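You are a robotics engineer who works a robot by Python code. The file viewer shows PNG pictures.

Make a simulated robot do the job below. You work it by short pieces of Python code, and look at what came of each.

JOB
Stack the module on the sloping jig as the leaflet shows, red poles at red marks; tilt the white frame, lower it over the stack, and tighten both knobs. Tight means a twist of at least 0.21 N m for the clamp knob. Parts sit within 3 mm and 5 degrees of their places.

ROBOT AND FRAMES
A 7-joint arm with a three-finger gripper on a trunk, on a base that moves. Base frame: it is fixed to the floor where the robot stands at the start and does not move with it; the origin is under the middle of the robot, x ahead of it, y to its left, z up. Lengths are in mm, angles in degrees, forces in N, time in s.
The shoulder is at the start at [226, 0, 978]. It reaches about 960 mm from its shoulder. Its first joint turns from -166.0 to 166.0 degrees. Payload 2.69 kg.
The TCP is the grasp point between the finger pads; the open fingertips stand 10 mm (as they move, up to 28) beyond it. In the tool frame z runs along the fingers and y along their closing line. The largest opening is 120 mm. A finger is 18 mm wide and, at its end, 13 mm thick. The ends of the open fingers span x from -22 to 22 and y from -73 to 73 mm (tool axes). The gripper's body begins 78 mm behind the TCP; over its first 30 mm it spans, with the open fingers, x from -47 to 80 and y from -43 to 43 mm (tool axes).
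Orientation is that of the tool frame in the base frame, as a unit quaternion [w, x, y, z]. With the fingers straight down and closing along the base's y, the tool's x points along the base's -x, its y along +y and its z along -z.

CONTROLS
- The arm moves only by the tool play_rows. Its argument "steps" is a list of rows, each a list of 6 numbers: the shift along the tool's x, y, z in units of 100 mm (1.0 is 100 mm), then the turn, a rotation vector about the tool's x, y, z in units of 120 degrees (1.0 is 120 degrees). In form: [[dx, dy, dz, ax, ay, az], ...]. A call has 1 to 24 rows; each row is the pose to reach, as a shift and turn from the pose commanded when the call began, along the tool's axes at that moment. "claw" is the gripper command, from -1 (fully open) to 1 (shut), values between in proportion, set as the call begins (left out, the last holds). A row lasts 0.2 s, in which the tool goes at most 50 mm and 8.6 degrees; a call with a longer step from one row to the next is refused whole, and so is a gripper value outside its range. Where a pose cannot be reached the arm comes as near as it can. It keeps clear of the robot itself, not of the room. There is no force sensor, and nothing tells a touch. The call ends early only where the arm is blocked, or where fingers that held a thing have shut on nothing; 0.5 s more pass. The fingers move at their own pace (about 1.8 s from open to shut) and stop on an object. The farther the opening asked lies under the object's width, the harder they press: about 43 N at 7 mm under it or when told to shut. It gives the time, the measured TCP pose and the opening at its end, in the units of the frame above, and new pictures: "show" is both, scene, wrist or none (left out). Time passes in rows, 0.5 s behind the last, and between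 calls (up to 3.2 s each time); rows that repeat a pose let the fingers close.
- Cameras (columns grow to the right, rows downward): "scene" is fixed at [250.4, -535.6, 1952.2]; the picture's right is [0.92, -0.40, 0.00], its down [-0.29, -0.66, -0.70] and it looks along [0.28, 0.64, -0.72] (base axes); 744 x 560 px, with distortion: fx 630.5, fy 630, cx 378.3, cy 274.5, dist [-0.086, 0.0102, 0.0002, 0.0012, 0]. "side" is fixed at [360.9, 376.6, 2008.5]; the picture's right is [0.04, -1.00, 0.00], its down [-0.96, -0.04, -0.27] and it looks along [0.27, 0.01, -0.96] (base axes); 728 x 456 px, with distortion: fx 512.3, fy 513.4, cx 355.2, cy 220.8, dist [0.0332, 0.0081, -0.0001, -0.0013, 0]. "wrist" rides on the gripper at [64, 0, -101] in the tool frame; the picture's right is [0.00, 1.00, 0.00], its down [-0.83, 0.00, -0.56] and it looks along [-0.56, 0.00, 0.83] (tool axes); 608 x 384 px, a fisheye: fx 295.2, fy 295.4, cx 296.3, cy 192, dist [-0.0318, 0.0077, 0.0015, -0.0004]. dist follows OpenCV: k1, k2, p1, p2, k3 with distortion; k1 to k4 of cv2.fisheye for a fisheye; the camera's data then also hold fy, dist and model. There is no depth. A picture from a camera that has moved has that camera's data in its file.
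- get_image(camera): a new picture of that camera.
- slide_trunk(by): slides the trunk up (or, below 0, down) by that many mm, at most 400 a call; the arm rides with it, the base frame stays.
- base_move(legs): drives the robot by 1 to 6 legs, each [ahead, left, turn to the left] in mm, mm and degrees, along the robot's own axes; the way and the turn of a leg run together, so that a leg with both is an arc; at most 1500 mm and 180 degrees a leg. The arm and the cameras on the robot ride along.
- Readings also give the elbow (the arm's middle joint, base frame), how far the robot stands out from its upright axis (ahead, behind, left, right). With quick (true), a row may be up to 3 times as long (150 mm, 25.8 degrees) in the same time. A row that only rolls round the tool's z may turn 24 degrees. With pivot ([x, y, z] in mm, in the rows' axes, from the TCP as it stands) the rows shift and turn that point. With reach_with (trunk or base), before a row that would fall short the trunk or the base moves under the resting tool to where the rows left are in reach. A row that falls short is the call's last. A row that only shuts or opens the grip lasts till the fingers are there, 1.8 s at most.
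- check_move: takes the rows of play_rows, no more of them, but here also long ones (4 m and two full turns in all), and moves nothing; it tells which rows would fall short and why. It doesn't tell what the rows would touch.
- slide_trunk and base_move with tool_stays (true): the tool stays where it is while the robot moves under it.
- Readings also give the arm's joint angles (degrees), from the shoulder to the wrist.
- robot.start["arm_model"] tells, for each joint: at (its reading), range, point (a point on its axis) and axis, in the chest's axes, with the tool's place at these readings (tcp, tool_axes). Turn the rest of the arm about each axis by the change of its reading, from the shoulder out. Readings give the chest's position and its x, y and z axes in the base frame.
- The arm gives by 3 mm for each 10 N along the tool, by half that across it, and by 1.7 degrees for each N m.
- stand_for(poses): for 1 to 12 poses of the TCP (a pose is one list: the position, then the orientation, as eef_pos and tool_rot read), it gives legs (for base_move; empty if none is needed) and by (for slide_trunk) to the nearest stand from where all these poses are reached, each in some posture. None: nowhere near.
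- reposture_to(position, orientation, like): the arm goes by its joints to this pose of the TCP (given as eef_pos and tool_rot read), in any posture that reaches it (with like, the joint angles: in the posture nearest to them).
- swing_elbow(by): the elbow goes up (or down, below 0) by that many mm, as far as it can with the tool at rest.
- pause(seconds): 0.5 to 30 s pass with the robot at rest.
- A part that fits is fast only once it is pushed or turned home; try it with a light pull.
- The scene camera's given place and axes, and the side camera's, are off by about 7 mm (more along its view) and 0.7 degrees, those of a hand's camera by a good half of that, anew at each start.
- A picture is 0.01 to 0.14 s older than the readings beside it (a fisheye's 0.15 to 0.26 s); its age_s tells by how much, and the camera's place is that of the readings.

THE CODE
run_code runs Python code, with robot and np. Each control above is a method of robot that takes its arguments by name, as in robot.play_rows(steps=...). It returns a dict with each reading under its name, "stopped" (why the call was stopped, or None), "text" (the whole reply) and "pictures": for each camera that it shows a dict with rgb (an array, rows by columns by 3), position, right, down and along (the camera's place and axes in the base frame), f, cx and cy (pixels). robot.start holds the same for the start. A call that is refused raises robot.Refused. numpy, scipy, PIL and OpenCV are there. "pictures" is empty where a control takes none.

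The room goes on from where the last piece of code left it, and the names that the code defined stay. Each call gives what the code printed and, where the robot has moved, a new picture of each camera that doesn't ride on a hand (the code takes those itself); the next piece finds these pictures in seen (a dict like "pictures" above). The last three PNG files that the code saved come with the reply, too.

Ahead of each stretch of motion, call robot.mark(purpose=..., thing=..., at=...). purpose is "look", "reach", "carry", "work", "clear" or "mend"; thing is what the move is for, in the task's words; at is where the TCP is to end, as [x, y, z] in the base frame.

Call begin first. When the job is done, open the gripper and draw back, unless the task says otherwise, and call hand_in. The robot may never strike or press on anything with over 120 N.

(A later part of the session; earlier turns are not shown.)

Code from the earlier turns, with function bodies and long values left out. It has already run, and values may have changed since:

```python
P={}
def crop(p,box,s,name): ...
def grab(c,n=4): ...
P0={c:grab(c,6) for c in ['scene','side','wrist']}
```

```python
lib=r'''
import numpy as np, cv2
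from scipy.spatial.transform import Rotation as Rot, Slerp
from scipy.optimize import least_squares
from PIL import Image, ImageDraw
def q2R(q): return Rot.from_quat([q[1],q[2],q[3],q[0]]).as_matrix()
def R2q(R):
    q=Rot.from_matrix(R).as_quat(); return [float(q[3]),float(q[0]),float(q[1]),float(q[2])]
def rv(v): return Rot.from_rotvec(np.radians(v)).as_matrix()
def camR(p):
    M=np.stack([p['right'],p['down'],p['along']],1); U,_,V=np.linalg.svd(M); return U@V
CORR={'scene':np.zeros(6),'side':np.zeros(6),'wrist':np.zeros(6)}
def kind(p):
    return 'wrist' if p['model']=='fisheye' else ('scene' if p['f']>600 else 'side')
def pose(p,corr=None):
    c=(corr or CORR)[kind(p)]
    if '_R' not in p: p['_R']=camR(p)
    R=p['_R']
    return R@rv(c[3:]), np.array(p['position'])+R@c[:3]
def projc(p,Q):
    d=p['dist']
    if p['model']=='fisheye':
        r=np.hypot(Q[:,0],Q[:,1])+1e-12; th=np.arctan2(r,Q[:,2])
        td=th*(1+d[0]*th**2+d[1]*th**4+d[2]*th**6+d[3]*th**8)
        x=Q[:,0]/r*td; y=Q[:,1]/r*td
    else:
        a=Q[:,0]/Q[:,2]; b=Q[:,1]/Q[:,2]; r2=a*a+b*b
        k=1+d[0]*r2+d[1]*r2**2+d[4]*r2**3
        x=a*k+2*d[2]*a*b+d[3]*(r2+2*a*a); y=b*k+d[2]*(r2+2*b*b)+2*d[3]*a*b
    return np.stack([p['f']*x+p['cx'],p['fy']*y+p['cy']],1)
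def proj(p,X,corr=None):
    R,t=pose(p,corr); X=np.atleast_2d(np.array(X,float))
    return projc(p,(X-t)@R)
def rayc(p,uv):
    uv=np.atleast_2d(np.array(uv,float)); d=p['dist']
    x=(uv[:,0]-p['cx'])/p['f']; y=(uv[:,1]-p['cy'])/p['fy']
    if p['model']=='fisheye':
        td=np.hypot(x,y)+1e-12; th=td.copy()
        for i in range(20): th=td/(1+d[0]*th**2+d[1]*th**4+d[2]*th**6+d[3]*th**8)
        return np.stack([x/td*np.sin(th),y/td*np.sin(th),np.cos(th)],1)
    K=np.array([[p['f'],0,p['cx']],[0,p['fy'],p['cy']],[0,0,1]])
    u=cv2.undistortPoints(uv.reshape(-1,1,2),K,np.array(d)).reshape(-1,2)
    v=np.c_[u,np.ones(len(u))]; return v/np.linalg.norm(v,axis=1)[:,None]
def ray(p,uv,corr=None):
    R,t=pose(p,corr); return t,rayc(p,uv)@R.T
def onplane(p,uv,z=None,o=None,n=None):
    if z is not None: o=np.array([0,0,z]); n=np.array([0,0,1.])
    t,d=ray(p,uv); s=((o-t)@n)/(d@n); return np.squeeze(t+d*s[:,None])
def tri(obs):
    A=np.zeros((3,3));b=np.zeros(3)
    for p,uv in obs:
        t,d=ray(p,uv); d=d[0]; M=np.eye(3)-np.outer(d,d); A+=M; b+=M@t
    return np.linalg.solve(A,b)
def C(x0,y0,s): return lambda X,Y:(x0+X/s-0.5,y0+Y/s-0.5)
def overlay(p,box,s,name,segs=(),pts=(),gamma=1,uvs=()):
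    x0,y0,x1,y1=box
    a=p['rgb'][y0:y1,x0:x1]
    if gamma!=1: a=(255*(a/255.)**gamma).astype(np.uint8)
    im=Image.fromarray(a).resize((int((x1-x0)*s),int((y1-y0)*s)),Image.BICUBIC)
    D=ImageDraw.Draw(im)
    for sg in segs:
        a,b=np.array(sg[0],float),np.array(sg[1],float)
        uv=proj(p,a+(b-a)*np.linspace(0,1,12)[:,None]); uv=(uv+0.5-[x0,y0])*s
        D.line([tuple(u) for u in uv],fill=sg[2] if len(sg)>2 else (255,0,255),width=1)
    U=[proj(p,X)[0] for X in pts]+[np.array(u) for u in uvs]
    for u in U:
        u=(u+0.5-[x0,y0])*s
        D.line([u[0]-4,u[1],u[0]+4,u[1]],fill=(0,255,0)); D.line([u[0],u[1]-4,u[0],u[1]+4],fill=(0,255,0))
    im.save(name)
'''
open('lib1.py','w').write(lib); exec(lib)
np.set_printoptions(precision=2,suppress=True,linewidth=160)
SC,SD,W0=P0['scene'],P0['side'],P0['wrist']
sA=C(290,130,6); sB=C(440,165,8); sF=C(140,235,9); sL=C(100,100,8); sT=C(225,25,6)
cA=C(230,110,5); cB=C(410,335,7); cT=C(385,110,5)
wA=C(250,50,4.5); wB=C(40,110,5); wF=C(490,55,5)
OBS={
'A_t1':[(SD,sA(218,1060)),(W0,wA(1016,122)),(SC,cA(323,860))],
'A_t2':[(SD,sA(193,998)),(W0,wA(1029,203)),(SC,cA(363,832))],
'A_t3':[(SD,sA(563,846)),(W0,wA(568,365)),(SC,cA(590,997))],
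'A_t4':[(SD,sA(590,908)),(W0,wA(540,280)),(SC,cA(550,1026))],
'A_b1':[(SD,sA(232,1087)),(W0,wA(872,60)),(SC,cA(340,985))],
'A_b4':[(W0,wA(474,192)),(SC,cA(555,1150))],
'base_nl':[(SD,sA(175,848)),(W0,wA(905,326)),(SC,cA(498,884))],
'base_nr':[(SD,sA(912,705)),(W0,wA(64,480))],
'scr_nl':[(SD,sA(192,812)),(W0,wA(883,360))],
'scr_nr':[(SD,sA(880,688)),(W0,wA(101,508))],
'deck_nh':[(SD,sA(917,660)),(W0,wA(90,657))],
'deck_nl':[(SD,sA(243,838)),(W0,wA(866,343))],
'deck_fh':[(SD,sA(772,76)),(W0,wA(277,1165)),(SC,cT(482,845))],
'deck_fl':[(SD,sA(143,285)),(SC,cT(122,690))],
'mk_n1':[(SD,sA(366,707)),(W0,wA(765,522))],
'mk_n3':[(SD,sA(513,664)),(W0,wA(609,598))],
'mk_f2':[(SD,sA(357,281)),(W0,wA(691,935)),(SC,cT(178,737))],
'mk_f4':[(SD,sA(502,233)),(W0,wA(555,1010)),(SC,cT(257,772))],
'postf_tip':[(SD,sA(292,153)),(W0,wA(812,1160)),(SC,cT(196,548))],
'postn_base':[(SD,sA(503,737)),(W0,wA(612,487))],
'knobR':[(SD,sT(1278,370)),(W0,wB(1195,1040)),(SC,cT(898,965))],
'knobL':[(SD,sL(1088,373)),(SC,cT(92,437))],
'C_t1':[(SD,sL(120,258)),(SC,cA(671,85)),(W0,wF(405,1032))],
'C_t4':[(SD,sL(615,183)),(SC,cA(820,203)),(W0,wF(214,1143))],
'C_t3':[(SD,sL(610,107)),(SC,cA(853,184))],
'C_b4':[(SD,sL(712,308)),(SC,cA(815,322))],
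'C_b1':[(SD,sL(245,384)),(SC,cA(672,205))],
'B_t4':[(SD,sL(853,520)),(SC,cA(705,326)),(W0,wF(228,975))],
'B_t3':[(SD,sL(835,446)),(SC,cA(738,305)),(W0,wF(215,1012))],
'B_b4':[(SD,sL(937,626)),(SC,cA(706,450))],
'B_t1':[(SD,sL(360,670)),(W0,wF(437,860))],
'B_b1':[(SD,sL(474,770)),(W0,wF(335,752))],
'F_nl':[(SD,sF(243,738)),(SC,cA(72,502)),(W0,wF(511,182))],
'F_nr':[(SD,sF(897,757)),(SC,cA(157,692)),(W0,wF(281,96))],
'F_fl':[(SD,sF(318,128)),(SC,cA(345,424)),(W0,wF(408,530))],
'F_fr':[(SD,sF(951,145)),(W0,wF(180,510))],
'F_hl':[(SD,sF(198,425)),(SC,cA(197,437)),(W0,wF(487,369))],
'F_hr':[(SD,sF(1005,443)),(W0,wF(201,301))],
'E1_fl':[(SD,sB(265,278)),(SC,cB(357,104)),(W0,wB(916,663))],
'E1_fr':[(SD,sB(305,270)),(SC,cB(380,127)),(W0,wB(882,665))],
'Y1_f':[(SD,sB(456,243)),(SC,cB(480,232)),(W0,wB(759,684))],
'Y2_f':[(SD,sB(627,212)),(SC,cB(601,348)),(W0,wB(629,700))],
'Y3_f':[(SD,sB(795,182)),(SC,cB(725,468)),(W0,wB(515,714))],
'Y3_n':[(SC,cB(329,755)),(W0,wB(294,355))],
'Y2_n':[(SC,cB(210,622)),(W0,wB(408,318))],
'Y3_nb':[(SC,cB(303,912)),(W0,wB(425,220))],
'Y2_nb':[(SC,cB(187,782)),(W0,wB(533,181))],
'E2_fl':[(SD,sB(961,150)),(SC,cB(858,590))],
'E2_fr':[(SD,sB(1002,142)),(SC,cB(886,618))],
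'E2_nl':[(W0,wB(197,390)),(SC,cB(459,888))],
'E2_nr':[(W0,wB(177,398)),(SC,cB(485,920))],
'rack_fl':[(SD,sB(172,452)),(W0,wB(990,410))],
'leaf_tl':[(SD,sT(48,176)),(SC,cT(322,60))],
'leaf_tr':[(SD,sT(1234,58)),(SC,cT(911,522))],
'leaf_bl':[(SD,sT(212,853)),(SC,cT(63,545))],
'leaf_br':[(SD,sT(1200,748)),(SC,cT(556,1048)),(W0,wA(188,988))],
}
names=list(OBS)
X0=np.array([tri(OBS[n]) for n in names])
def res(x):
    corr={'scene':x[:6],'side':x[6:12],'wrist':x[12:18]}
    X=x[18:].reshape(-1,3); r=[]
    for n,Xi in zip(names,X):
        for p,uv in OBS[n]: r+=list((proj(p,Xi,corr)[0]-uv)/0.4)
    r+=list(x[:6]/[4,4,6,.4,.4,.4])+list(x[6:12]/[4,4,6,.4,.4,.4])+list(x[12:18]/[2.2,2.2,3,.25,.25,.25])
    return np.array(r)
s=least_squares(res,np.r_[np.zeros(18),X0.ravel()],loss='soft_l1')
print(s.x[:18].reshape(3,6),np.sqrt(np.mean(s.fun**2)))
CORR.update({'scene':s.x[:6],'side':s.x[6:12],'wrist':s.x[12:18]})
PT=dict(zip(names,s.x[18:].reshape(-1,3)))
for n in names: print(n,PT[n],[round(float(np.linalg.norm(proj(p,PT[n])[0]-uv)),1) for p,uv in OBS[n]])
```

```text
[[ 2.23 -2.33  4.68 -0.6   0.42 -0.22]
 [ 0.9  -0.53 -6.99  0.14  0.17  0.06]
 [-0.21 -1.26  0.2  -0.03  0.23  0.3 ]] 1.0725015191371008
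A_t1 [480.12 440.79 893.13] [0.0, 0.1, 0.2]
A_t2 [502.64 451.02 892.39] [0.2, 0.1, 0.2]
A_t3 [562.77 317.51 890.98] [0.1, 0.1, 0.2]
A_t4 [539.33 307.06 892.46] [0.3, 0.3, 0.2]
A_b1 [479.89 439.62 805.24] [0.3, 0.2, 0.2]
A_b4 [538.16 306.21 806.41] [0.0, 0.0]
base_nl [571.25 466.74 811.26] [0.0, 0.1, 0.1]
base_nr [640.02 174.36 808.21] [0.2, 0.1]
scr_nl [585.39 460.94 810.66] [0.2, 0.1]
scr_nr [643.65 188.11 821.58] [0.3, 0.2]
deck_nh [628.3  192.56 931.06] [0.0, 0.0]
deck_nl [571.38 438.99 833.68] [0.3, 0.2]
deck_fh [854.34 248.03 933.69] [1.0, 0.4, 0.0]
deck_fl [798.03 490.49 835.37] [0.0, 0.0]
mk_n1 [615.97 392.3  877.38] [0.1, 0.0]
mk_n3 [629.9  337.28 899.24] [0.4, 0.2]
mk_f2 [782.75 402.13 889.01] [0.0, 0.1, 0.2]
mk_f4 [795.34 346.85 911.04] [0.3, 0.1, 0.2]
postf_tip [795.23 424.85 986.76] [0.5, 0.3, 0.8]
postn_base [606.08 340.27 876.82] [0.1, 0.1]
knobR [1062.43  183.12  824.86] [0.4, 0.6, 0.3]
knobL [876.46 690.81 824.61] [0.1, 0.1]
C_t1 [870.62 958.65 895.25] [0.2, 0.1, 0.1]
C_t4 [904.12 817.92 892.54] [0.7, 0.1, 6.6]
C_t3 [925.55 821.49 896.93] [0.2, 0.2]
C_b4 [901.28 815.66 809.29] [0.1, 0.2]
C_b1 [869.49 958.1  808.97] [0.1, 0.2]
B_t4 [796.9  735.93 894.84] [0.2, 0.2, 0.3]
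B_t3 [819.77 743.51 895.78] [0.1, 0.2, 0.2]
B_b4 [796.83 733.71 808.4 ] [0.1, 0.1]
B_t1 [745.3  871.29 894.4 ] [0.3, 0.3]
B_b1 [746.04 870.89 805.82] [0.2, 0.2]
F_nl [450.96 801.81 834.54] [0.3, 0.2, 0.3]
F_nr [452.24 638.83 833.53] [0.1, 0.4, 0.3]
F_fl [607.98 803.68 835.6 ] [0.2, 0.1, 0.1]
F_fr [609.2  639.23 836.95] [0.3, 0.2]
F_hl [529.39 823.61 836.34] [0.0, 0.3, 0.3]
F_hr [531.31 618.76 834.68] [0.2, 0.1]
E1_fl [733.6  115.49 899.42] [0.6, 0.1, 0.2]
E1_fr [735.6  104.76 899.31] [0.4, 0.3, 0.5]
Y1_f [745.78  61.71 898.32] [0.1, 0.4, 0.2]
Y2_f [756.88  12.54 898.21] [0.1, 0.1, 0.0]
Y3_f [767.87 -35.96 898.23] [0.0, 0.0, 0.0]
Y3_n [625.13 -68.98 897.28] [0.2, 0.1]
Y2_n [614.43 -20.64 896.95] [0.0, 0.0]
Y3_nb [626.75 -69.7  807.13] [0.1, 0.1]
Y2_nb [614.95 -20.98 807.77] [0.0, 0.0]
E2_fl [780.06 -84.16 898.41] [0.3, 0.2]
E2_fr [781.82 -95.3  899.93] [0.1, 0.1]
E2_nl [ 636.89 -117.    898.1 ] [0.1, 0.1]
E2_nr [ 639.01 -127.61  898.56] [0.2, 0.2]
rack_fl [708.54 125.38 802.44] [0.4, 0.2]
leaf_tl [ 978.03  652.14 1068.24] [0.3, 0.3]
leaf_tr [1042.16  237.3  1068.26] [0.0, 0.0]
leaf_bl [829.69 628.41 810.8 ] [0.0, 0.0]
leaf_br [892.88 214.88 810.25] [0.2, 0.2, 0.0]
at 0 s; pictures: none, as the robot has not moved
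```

```python
print('table side',onplane(SD,[(128,361),(290,329.5),(450,298),(110,119),(555,41)],806))
print('table scene',onplane(SC,[(203,211),(497,558),(705,389)],806))
print('table wrist',onplane(W0,[wB(58,238),wB(590,2),wA(0,140),wA(600,12)],806))
print('floor things',onplane(SD,[(416,439),(500,442)],20), onplane(SC,[(210,548)],40))
print('cell D',onplane(SD,[(462,106),(473,145)],900),onplane(SC,[(517,331),(551,309)],900))
print('legs',onplane(SC,[(257,374),(243,360),(133,202)],0),onplane(W0,[(445,28),(187,78)],0))
crop(SC,(0,250,460,560),2.6,'a.png')
crop(SD,(380,200,728,456),3.5,'b.png')
lib2=r'''
AM=robot.start['arm_model']
_ax=np.array(AM['axis']);_ax/=np.linalg.norm(_ax,axis=1)[:,None];_pt=np.array(AM['point']);_at=np.array(AM['at']);RNG=np.array(AM['range'])
_TA=np.array(AM['tool_axes']).T
def fk(q,full=False):
    R=np.eye(3);t=np.zeros(3);pts=[]
    for i in range(7):
        pts.append(R@_pt[i]+t)
        Ri=Rot.from_rotvec(_ax[i]*np.radians(q[i]-_at[i])).as_matrix()
        t=t+R@(_pt[i]-Ri@_pt[i]);R=R@Ri
    p=R@np.array(AM['tcp'])+t
    return (p,R@_TA,np.array(pts)) if full else (p,R@_TA)
'''
exec(lib2)
print(fk([0,90,0,0,0,0,0],True))
print(fk([0,90,0,147,0,0,0],True)[2])
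```

```text
table side [[ 353.29  884.06  806.  ]
 [ 433.47  525.61  806.  ]
 [ 518.77  155.02  806.  ]
 [ 946.62 1021.73  806.  ]
 [1220.11 -136.88  806.  ]]
table scene [[ 349.36  876.42  806.  ]
 [ 613.57 -261.85  806.  ]
 [1218.12 -140.09  806.  ]]
table wrist [[ 622.1  -270.22  806.  ]
 [ 556.47   12.28  806.  ]
 [ 522.32  159.23  806.  ]
 [ 476.61  342.38  806.  ]]
floor things [[ 114.49  142.69   20.  ]
 [ 116.47 -158.05   20.  ]] [ 77.64 285.96  40.  ]
cell D [[967.8  136.66 900.  ]
 [867.25 112.75 900.  ]] [[867.92 109.51 900.  ]
 [970.58 132.04 900.  ]]
legs [[ 393.14  868.81    0.  ]
 [ 362.16  951.45   -0.  ]
 [ 115.08 2073.5     0.  ]] [[ 404.82  864.48    0.  ]
 [ 661.15 -236.75    0.  ]]
(array([1055.4 ,   -0.05,    0.  ]), array([[ 0., -0.,  1.],
       [-0.,  1.,  0.],
       [-1., -0.,  0.]]), array([[100.  ,   0.  , 100.  ],
       [100.  ,   0.  ,   0.  ],
       [208.05,  -0.02,  -0.02],
       [459.99,  -0.09,  35.29],
       [575.22,  -0.07,   0.03],
       [820.  ,  -0.02,   0.01],
       [890.  ,  -0.06,  -0.  ]]))
[[100.     0.   100.  ]
 [100.     0.     0.  ]
 [208.05  -0.02  -0.02]
 [459.99  -0.09  35.29]
 [382.55  -0.07 127.61]
 [177.27  -0.02 260.95]
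 [118.57  -0.06 299.08]]
at 0 s; pictures: a.png, b.png
```

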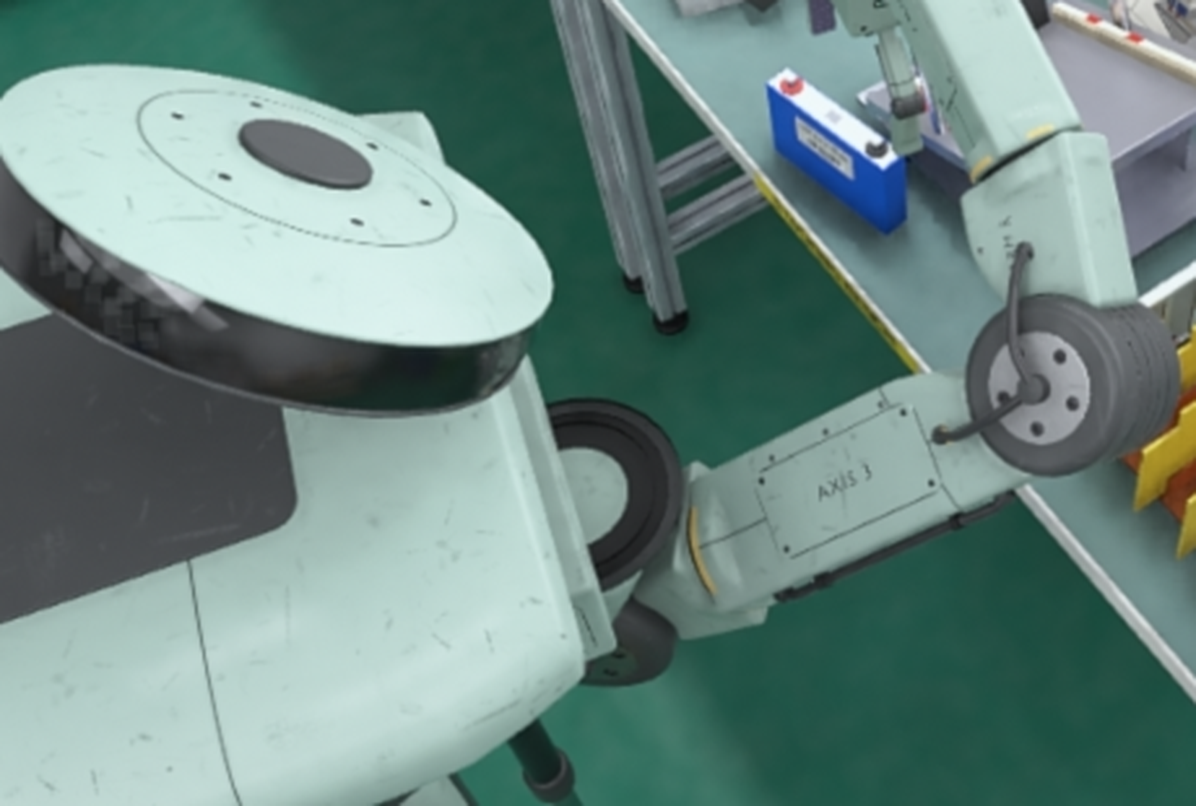

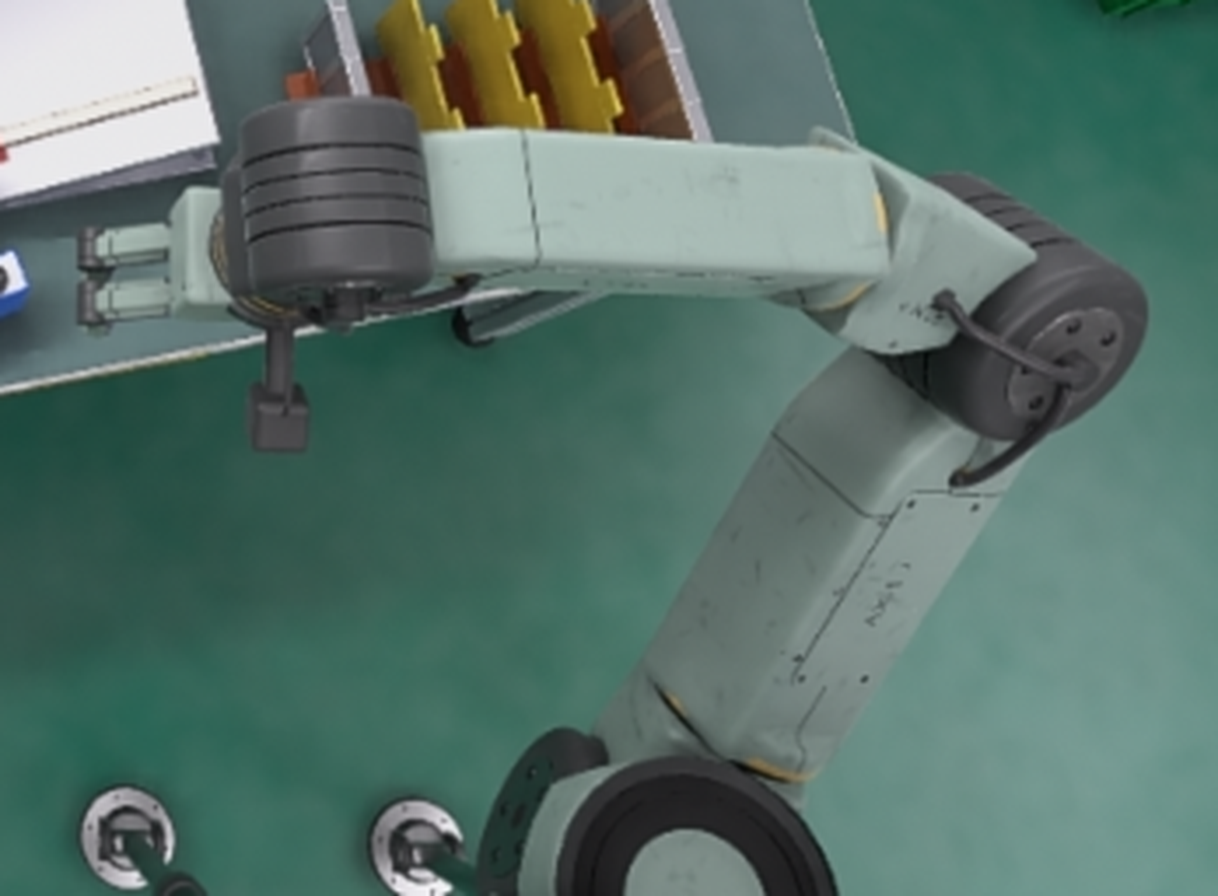

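```python
lib3=r'''
def unit(v): v=np.array(v,float); return v/np.linalg.norm(v)
def Rz(d): return rv([0,0,d])
def Rdown(yaw):
    x=np.array([np.cos(np.radians(yaw)),np.sin(np.radians(yaw)),0]);z=np.array([0,0,-1.]);return np.stack([x,np.cross(z,x),z],1)
def AL(a,l,z=0): return Rz(13)@np.array([a,l,z],float)
def ik(p,R,chest,head,q0,j3=None):
    H=Rz(head); pl=H.T@(np.array(p)-chest); Rl=H.T@R
    def f(q):
        pp,RR=fk(q)
        r=np.r_[(pp-pl),Rot.from_matrix(RR.T@Rl).as_rotvec()*300]
        mid=RNG.mean(1);h=(RNG[:,1]-RNG[:,0])/2
        return np.r_[r,0.3*((q-mid)/h)**3] if j3 is None else np.r_[r,(q[2]-j3)]
    s=least_squares(f,q0)
    return s.x,np.linalg.norm(s.fun[:6]),H@fk(s.x,True)[2][3]+chest
'''
exec(lib3)
sl=21
vJ=AL(1,0); uJ=AL(0,-np.cos(np.radians(sl)),np.sin(np.radians(sl))); nJ=np.cross(uJ,vJ)
print(uJ,vJ,nJ)
Rj=np.stack([vJ,uJ,-nJ],1); print(np.linalg.det(Rj))
deck=np.array([705,365,877.])
T1={'E2':([710,-106,905],Rdown(13)),'E2up':([710,-106,1030],Rdown(13)),'Y2':([686,-4,905],Rdown(13)),'A':([521,379,900],Rdown(-66)),'Aup':([521,379,1100],Rdown(-66)),'D':([918,123,900],Rdown(13)),'Dup':([918,123,1050],Rdown(13)),
'jig':(deck-60*uJ+100*nJ,Rj),'jigup':(deck-30*uJ+180*nJ,Rj)}
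for (a,l,z) in [(310,130,1027)]:
    ch=AL(a-100,l,z)
    for k,(p,R) in T1.items():
        q,e,el=ik(p,R,ch,13,np.array([27,110,-70,100,-60,100,60.]))
        print(k,q.round(0),round(e,1),el.round(0))
T2={'E1':([663,94,905],Rdown(13)),'Y1':([674,45,905],Rdown(13)),'B3':([783,807,900],Rdown(111)),'B4':([783,807,900],Rdown(-69)),'C3':([898,891,900],Rdown(-77)),'C4':([898,891,900],Rdown(103)),'F':([530,721,860],Rdown(0)),'F2':([530,721,860],Rdown(180)),'KL':([876,691,835],Rdown(13)),'jig':(deck+60*uJ+100*nJ,Rj),'jigF':(deck+130*nJ,np.stack([-uJ,vJ,-nJ],1)),'postn':(deck-102*vJ+130*nJ,Rj)}
for (a,l,z) in [(410,440,1027)]:
    ch=AL(a-100,l,z)
    for k,(p,R) in T2.items():
        q,e,el=ik(p,R,ch,13,np.array([27,110,-70,100,-60,100,0.]))
        print(k,q.round(0),round(e,1),el.round(0))
```

```text
[ 0.21 -0.91  0.36] [0.97 0.22 0.  ] [-0.08  0.35  0.93]
0.9999999999999996
E2 [ 96. 102. -85.  94. -77.  94.  -1.] 0.0 [ 352. -148. 1106.]
E2up [ 93. 111. -77.  84. -70. 105.  -4.] 0.0 [ 364. -126. 1162.]
Y2 [ 95. 102. -82. 110. -76.  94.  16.] 0.0 [ 355. -146. 1108.]
A [ 50. 107. -75. 138. -68.  87. 168.] 0.0 [ 567.   20. 1143.]
Aup [ 51. 120. -53. 117. -45. 104. 161.] 0.0 [ 528.   34. 1225.]
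D [ 50. 101. -90.  60. -80.  95.  11.] 0.0 [ 576.   12. 1096.]
Dup [ 42. 112. -87.  41. -77. 108.   2.] 0.0 [ 582.   68. 1164.]
jig [ 22. 113. -90.  95. -74. 108.  72.] 0.0 [ 606.  180. 1167.]
jigup [ 21. 119. -85.  88. -69. 115.  68.] 0.0 [ 589.  187. 1202.]
E1 [107. 102. -86.  87. -78.  95. -19.] 0.0 [ 311.  168. 1104.]
Y1 [103. 102. -88.  75. -79.  95. -28.] 0.0 [ 336.  169. 1102.]
B3 [ 27. 102. -86.  87. -78.  94. -37.] 0.0 [ 651.  472. 1103.]
B4 [ 27. 103. -88.  87. -77.  93. 143.] 0.0 [ 649.  472. 1110.]
C3 [ -2. 100. -92.  32. -83.  97. 125.] 0.0 [ 634.  649. 1086.]
C4 [ -2.  99. -91.  32. -84.  97. -55.] 0.0 [ 634.  649. 1085.]
F [ 44. 100. -80. 140. -76.  89. 110.] 0.0 [ 623.  371. 1095.]
F2 [ 43.  99. -80. 140. -76.  89. -70.] 0.0 [ 624.  372. 1092.]
KL [ 36.  97. -92.  79. -83.  90.  43.] 0.0 [ 644.  414. 1068.]
jig [ 90. 112. -74. 116. -82. 104.  27.] 0.0 [ 407.  207. 1171.]
jigF [ 84. 114. -71. 120. -77. 106. -53.] 0.0 [ 436.  224. 1182.]
postn [101. 113. -61. 135. -70. 105.  38.] 0.0 [ 340.  198. 1184.]
at 0 s; pictures: none, as the robot has not moved
```

```python
lib4=r'''
ST={'r':robot.start,'p':np.array(robot.start['eef_pos'],float),'R':q2R(robot.start['tool_rot'])}
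VIEWS=globals().get('VIEWS',{})
def meas(r=None):
    r=r or ST['r']; return np.array(r['eef_pos'],float),q2R(r['tool_rot'])
def sync(r):
    ST['r']=r; ST['p'],ST['R']=meas(r)
def status():
    r=ST['r'];p,R=meas()
    print('t',r['t'],'stopped',r['stopped'],'pos',p,'open',r['opening'],'| meas-cmd(tool)',ST['R'].T@(p-ST['p']),np.degrees(Rot.from_matrix(ST['R'].T@R).as_rotvec()))
    print('   q',r['joint angles'],'elbow',r['elbow'],'base',r['robot x, y, heading'],'chest',r['chest position'])
def plan(wps,win=2.0,w=8.0,start=None):
    """wps: (p,R,v mm/row). Straight pieces, corners rounded by a running mean over win rows"""
    p0,R0=start or (ST['p'],ST['R'])
    ps=[p0];Rs=[R0];ts=[0]
    for wp in wps:
        p,R,v=wp[:3]; ww=wp[3] if len(wp)>3 else w
        p=np.array(p,float); ang=np.degrees(Rot.from_matrix(Rs[-1].T@R).magnitude())
        ts.append(ts[-1]+max(np.linalg.norm(p-ps[-1])/v,ang/ww,1e-3));ps.append(p);Rs.append(R)
    ps=np.array(ps);ts=np.array(ts);S=Slerp(ts,Rot.from_matrix(np.array(Rs)))
    T=ts[-1]+win;n=int(np.ceil(T-0.05));out=[]
    for k in range(1,n+1):
        tt=np.clip(T*k/n-np.linspace(0,win,21),0,ts[-1])
        out.append((np.array([np.interp(tt,ts,ps[:,i]).mean() for i in range(3)]),S(tt).mean().as_matrix()))
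    return out
def torows(path,p0=None,R0=None):
    if p0 is None: p0,R0=ST['p'],ST['R']
    return [[float(x) for x in np.r_[R0.T@(p-p0)/100,np.degrees(Rot.from_matrix(R0.T@R).as_rotvec())/120]] for p,R in path]
def check(path):
    k=max(1,int(np.ceil(len(path)/24))); pp=path[::-1][::k][::-1]
    r=robot.check_move(steps=torows(pp)); print(len(path),'rows:',r['text']); return r
def play(path,opening=None,quiet=False):
    n=int(np.ceil(len(path)/24)); m=int(np.ceil(len(path)/n))
    for i in range(0,len(path),m):
        ch=path[i:i+m]; kw={}
        if opening is not None and i==0: kw['claw']=float(np.clip(1-opening/60,-1,1))
        r=robot.play_rows(steps=torows(ch),**kw); ST['r']=r
        if r['stopped']:
            print(r['text']); sync(r); raise RuntimeError('stopped')
        ST['p'],ST['R']=ch[-1]
    if not quiet: status()
    return r
def grip(o,n=1): return play([(ST['p'],ST['R'])]*n,o)
def snap(name,n=3):
    p=grab('wrist',n); p['tcp'],p['toolR']=meas(); p['opening']=ST['r']['opening']; VIEWS[name]=p; return p
def mark(purpose,thing,at): robot.mark(purpose=purpose,thing=thing,at=[round(float(x),1) for x in at])
'''
exec(lib4)
W0['tcp'],W0['toolR']=meas();W0['opening']=120;VIEWS['w0']=W0
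tgt=AL(84,130); leg=Rz(-6.5)@tgt/np.sinc(6.5/180)
print(leg)
mark('reach','end plate',[710,-106,990])
r=robot.slide_trunk(by=50); print(r['text'])
r=robot.base_move(legs=[[float(leg[0]),float(leg[1]),13]]); print(r['text']); sync(r)
W1=snap('w1'); crop(W1,(0,0,608,384),2.2,'a.png')
for p in (W0,W1): print(p['toolR'].T@(p['position']-p['tcp']), (p['toolR'].T@camR(p)).ravel().round(4).tolist())
```

```text
[ 68.89 138.97   0.  ]
t: 1.2
eef_pos: [503.8, 221.5, 1159.2]
tool_rot: [0.0, 0.0, 1.0, 0.001]
opening: 120.0
joint angles: [27.0, 123.0, -54.7, 101.5, -47.4, 111.4, -86.3]
elbow: [498.9, -106.6, 1240.8]
trunk travel left (down, up): [-605.0, 9.0]
robot x, y, heading: [3.6, -3.5, -0.1]
stands out: [579.0, 306.0, 306.0, 306.0]
chest position: [125.5, 0.7, 1028.4]
chest axes: [[1.0, 0.0, -0.0001], [0.0, 1.0, 0.0], [0.0001, 0.0, 1.0]]
t: 3.2
eef_pos: [490.5, 477.6, 1159.5]
tool_rot: [0.0, -0.118, 0.993, 0.0]
opening: 120.0
joint angles: [27.0, 123.0, -54.7, 101.5, -47.4, 111.4, -86.3]
elbow: [560.6, 160.3, 1241.4]
trunk travel left (down, up): [-605.0, 8.0]
robot x, y, heading: [54.1, 147.3, 13.3]
stands out: [579.0, 306.0, 306.0, 306.0]
chest position: [175.7, 174.7, 1027.2]
chest axes: [[0.9727, 0.232, -0.0002], [-0.232, 0.9727, -0.0002], [0.0001, 0.0003, 1.0]]
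[  65.4    -0.67 -101.3 ] [0.0037, -0.8312, -0.556, 1.0, 0.0037, 0.0011, 0.0012, -0.556, 0.8312]
[  66.8     0.67 -101.7 ] [0.0024, -0.8312, -0.5559, 1.0, 0.0014, 0.0023, -0.0011, -0.5559, 0.8312]
at 3 s; pictures: scene, side, a.png
```

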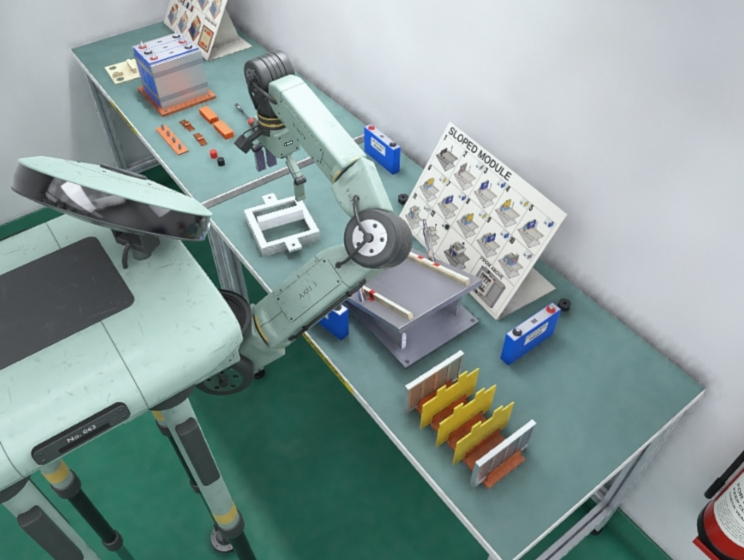

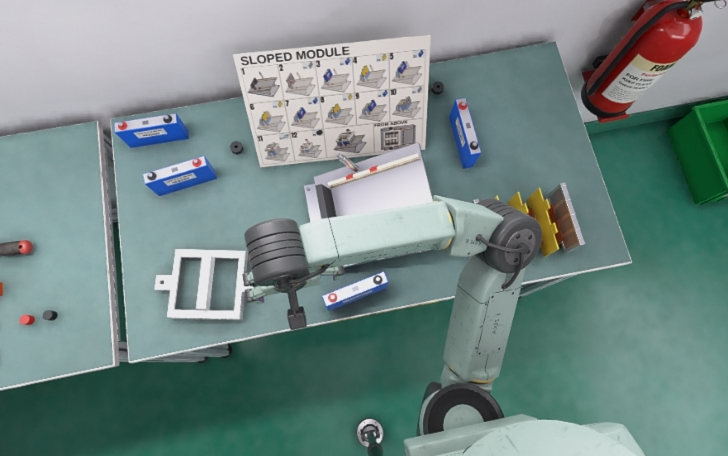

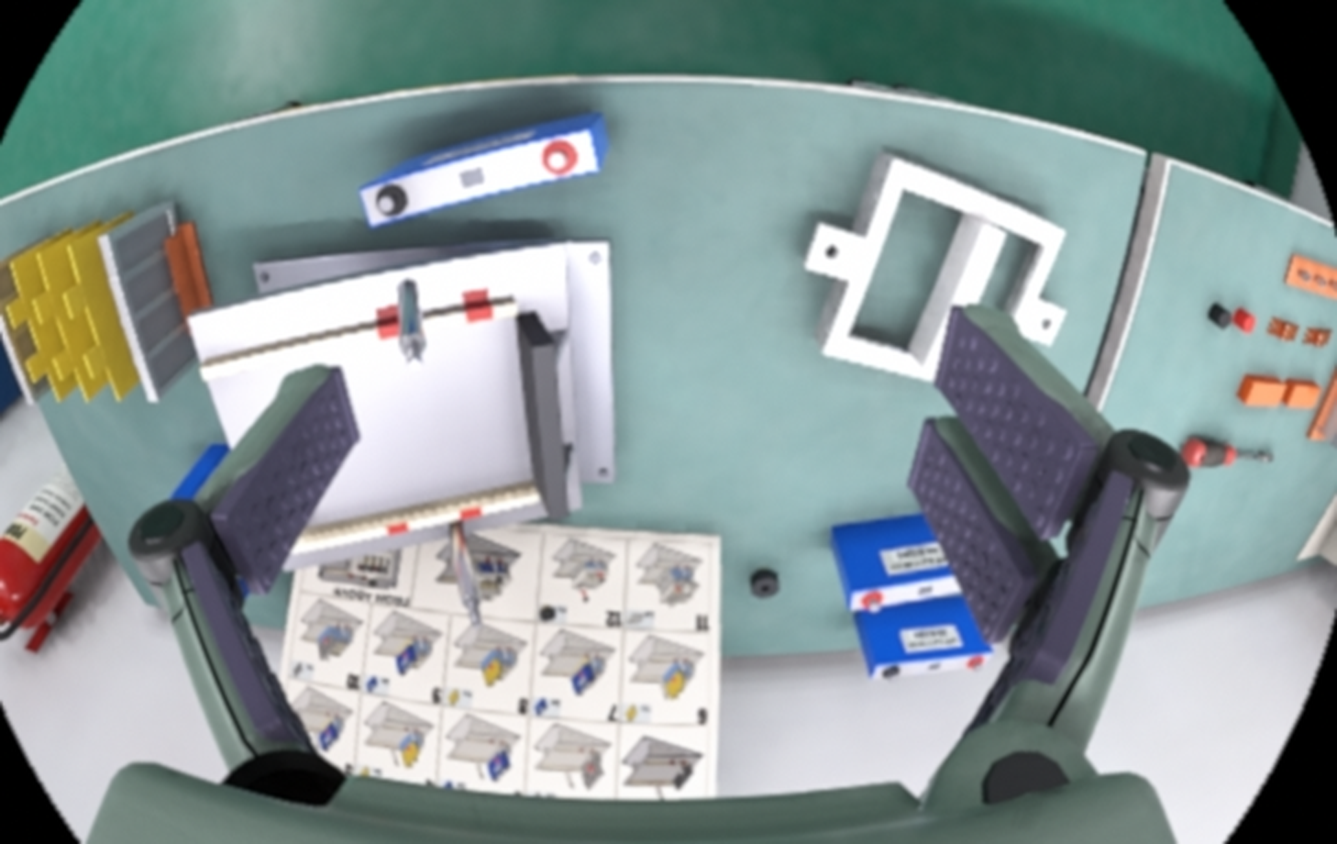

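```python
SC1,SD1=grab('scene'),grab('side')
# rectified leaflet from the three cameras
def rect(p,o,ex,ey,w,h,s):
    gx,gy=np.meshgrid(np.arange(int(w*s))/s,np.arange(int(h*s))/s)
    X=o+gx.reshape(-1,1)*ex+gy.reshape(-1,1)*ey
    uv=proj(p,X).astype(np.float32).reshape(gx.shape+(2,))
    return cv2.remap(p['rgb'],uv[...,0],uv[...,1],cv2.INTER_CUBIC)
o=PT['leaf_tl'];ex=unit(PT['leaf_tr']-o);ey=unit(PT['leaf_bl']-o)
Image.fromarray(rect(W1,o,ex,ey,425,305,3.2)).save('a.png')
crop(W1,(75,95,290,295),6,'b.png')
crop(SC1,(335,210,495,375),7,'c.png')
```

```text
at 3 s; pictures: a.png, b.png, c.png
```

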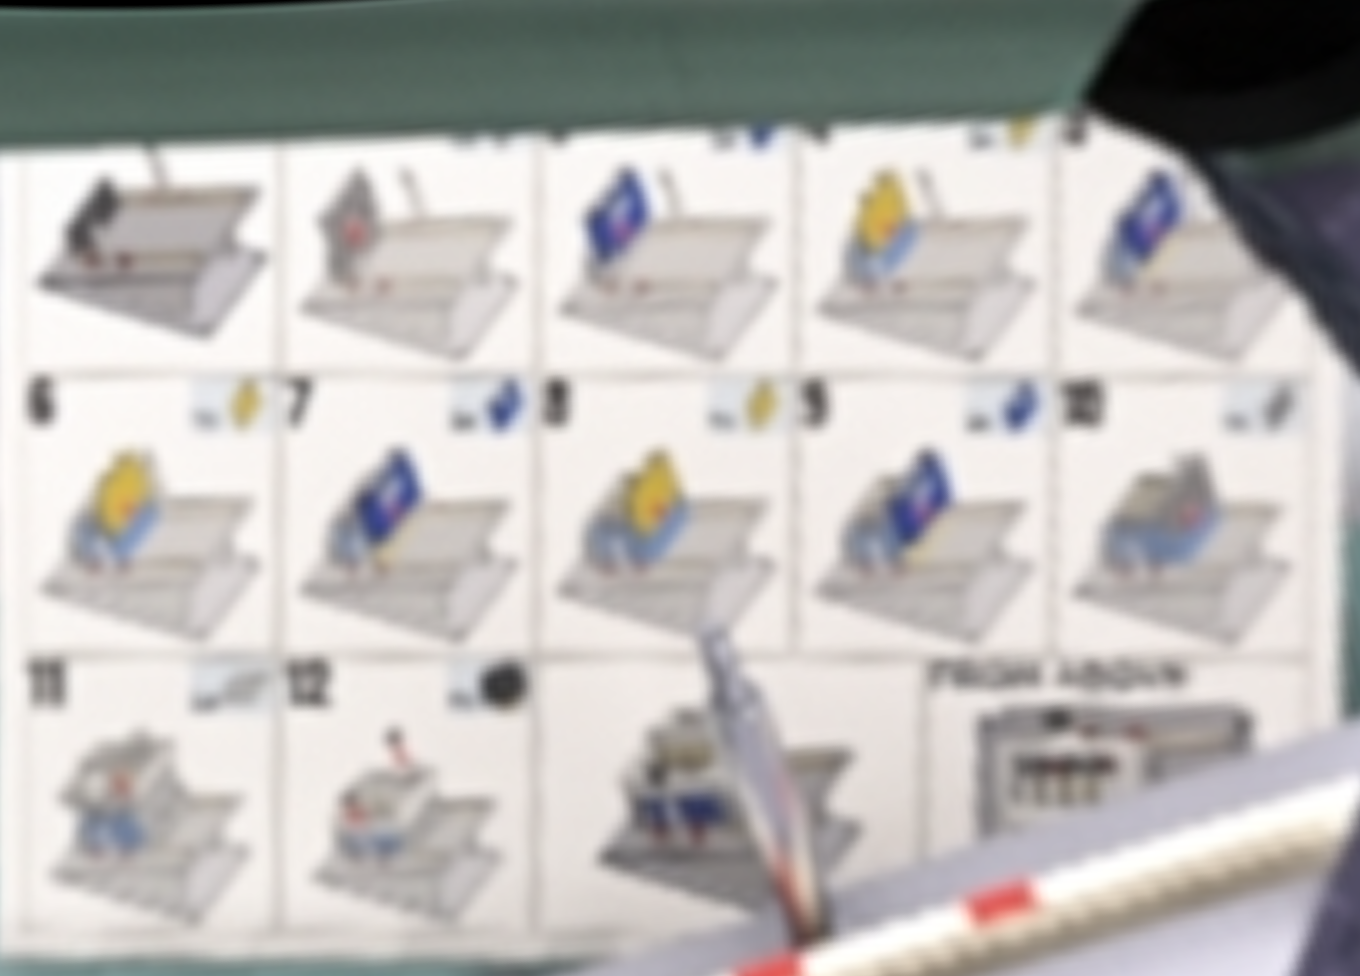

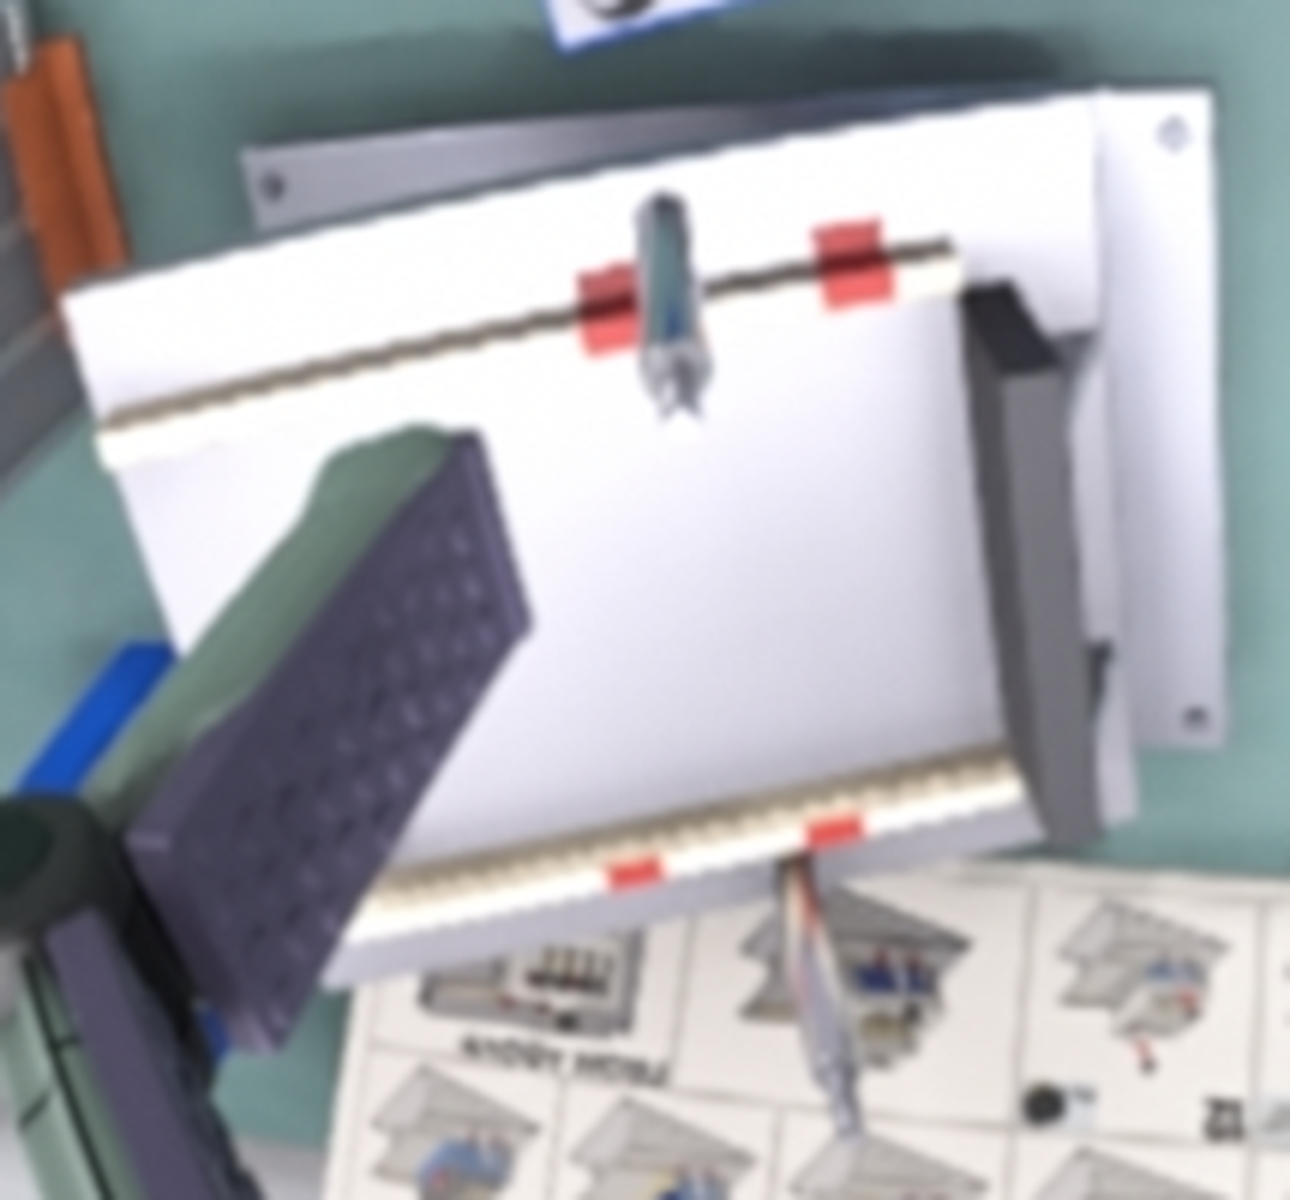

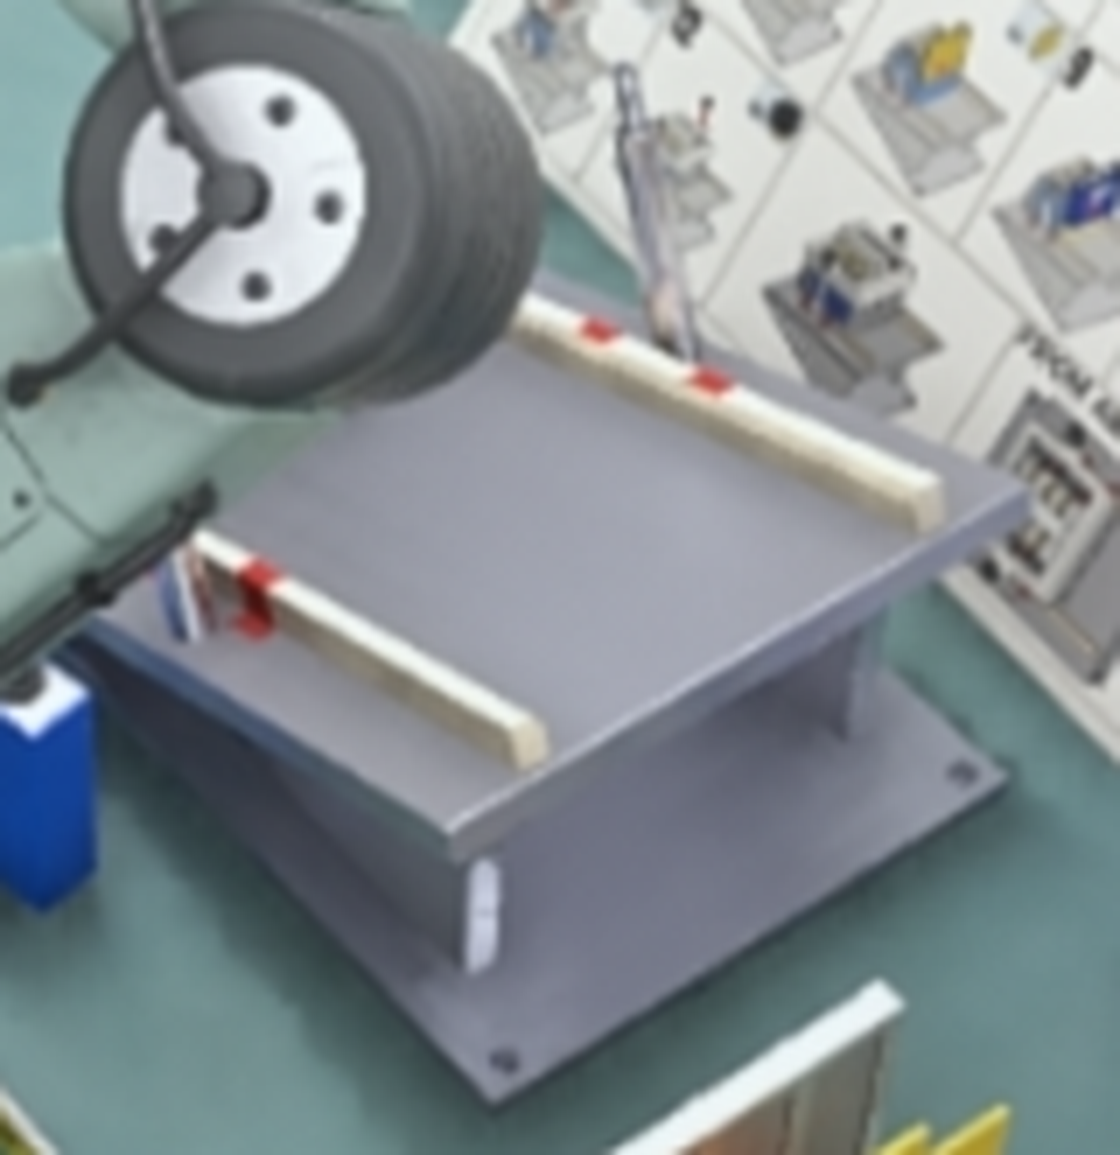

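```python
pA=plan([([620,340,1100],Rdown(108),45)])
pB=plan([([700,-70,1020],Rdown(16),48),([709.5,-106,975],Rdown(13),30)],start=pA[-1])
check(pA+pB)
mark('reach','end plate',[710,-106,905])
play(pA); W2=snap('w2')
play(pB,44); W3=snap('w3')
crop(W2,(0,0,608,384),2.2,'a.png');crop(W3,(0,0,608,384),2.2,'b.png')
for p in (W2,W3): print(p['toolR'].T@(p['position']-p['tcp']), (p['toolR'].T@camR(p)).ravel().round(4).tolist())
```

```text
29 rows: would fall short: row 15 (row 15: joint 6, 7 at its end (1 is at the shoulder); short by 14.0 mm and 186.0 degrees; another posture of the arm reaches the last pose; with reach_with the robot looks for a place from which the rows are in reach)
t 6.3 stopped None pos [ 618.6  341.5 1099.2] open 120.0 | meas-cmd(tool) [ 1.86 -0.87  0.8 ] [0.04 0.25 0.02]
   q [56.0, 119.0, -60.5, 106.9, -52.1, 105.6, -30.3] elbow [517.7, 15.1, 1215.1] base [54.2, 147.7, 13.3] chest [175.3, 174.4, 1026.7]
t 10.0 stopped None pos [ 708.6 -106.   974.5] open 44.1 | meas-cmd(tool) [-0.88 -0.2   0.5 ] [ 0.35 -0.07  0.26]
   q [95.1, 105.7, -78.9, 89.2, -73.8, 100.9, -2.2] elbow [356.9, -136.9, 1129.0] base [54.2, 147.7, 13.3] chest [175.9, 175.2, 1028.5]
[  64.54   -0.3  -100.32] [0.002, -0.8297, -0.5582, 1.0, 0.0024, 0.0, 0.0013, -0.5582, 0.8297]
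[  63.14   -1.59 -100.18] [0.0049, -0.8323, -0.5543, 1.0, 0.0039, 0.003, -0.0003, -0.5544, 0.8323]
at 10 s; pictures: scene, side, a.png, b.png
```

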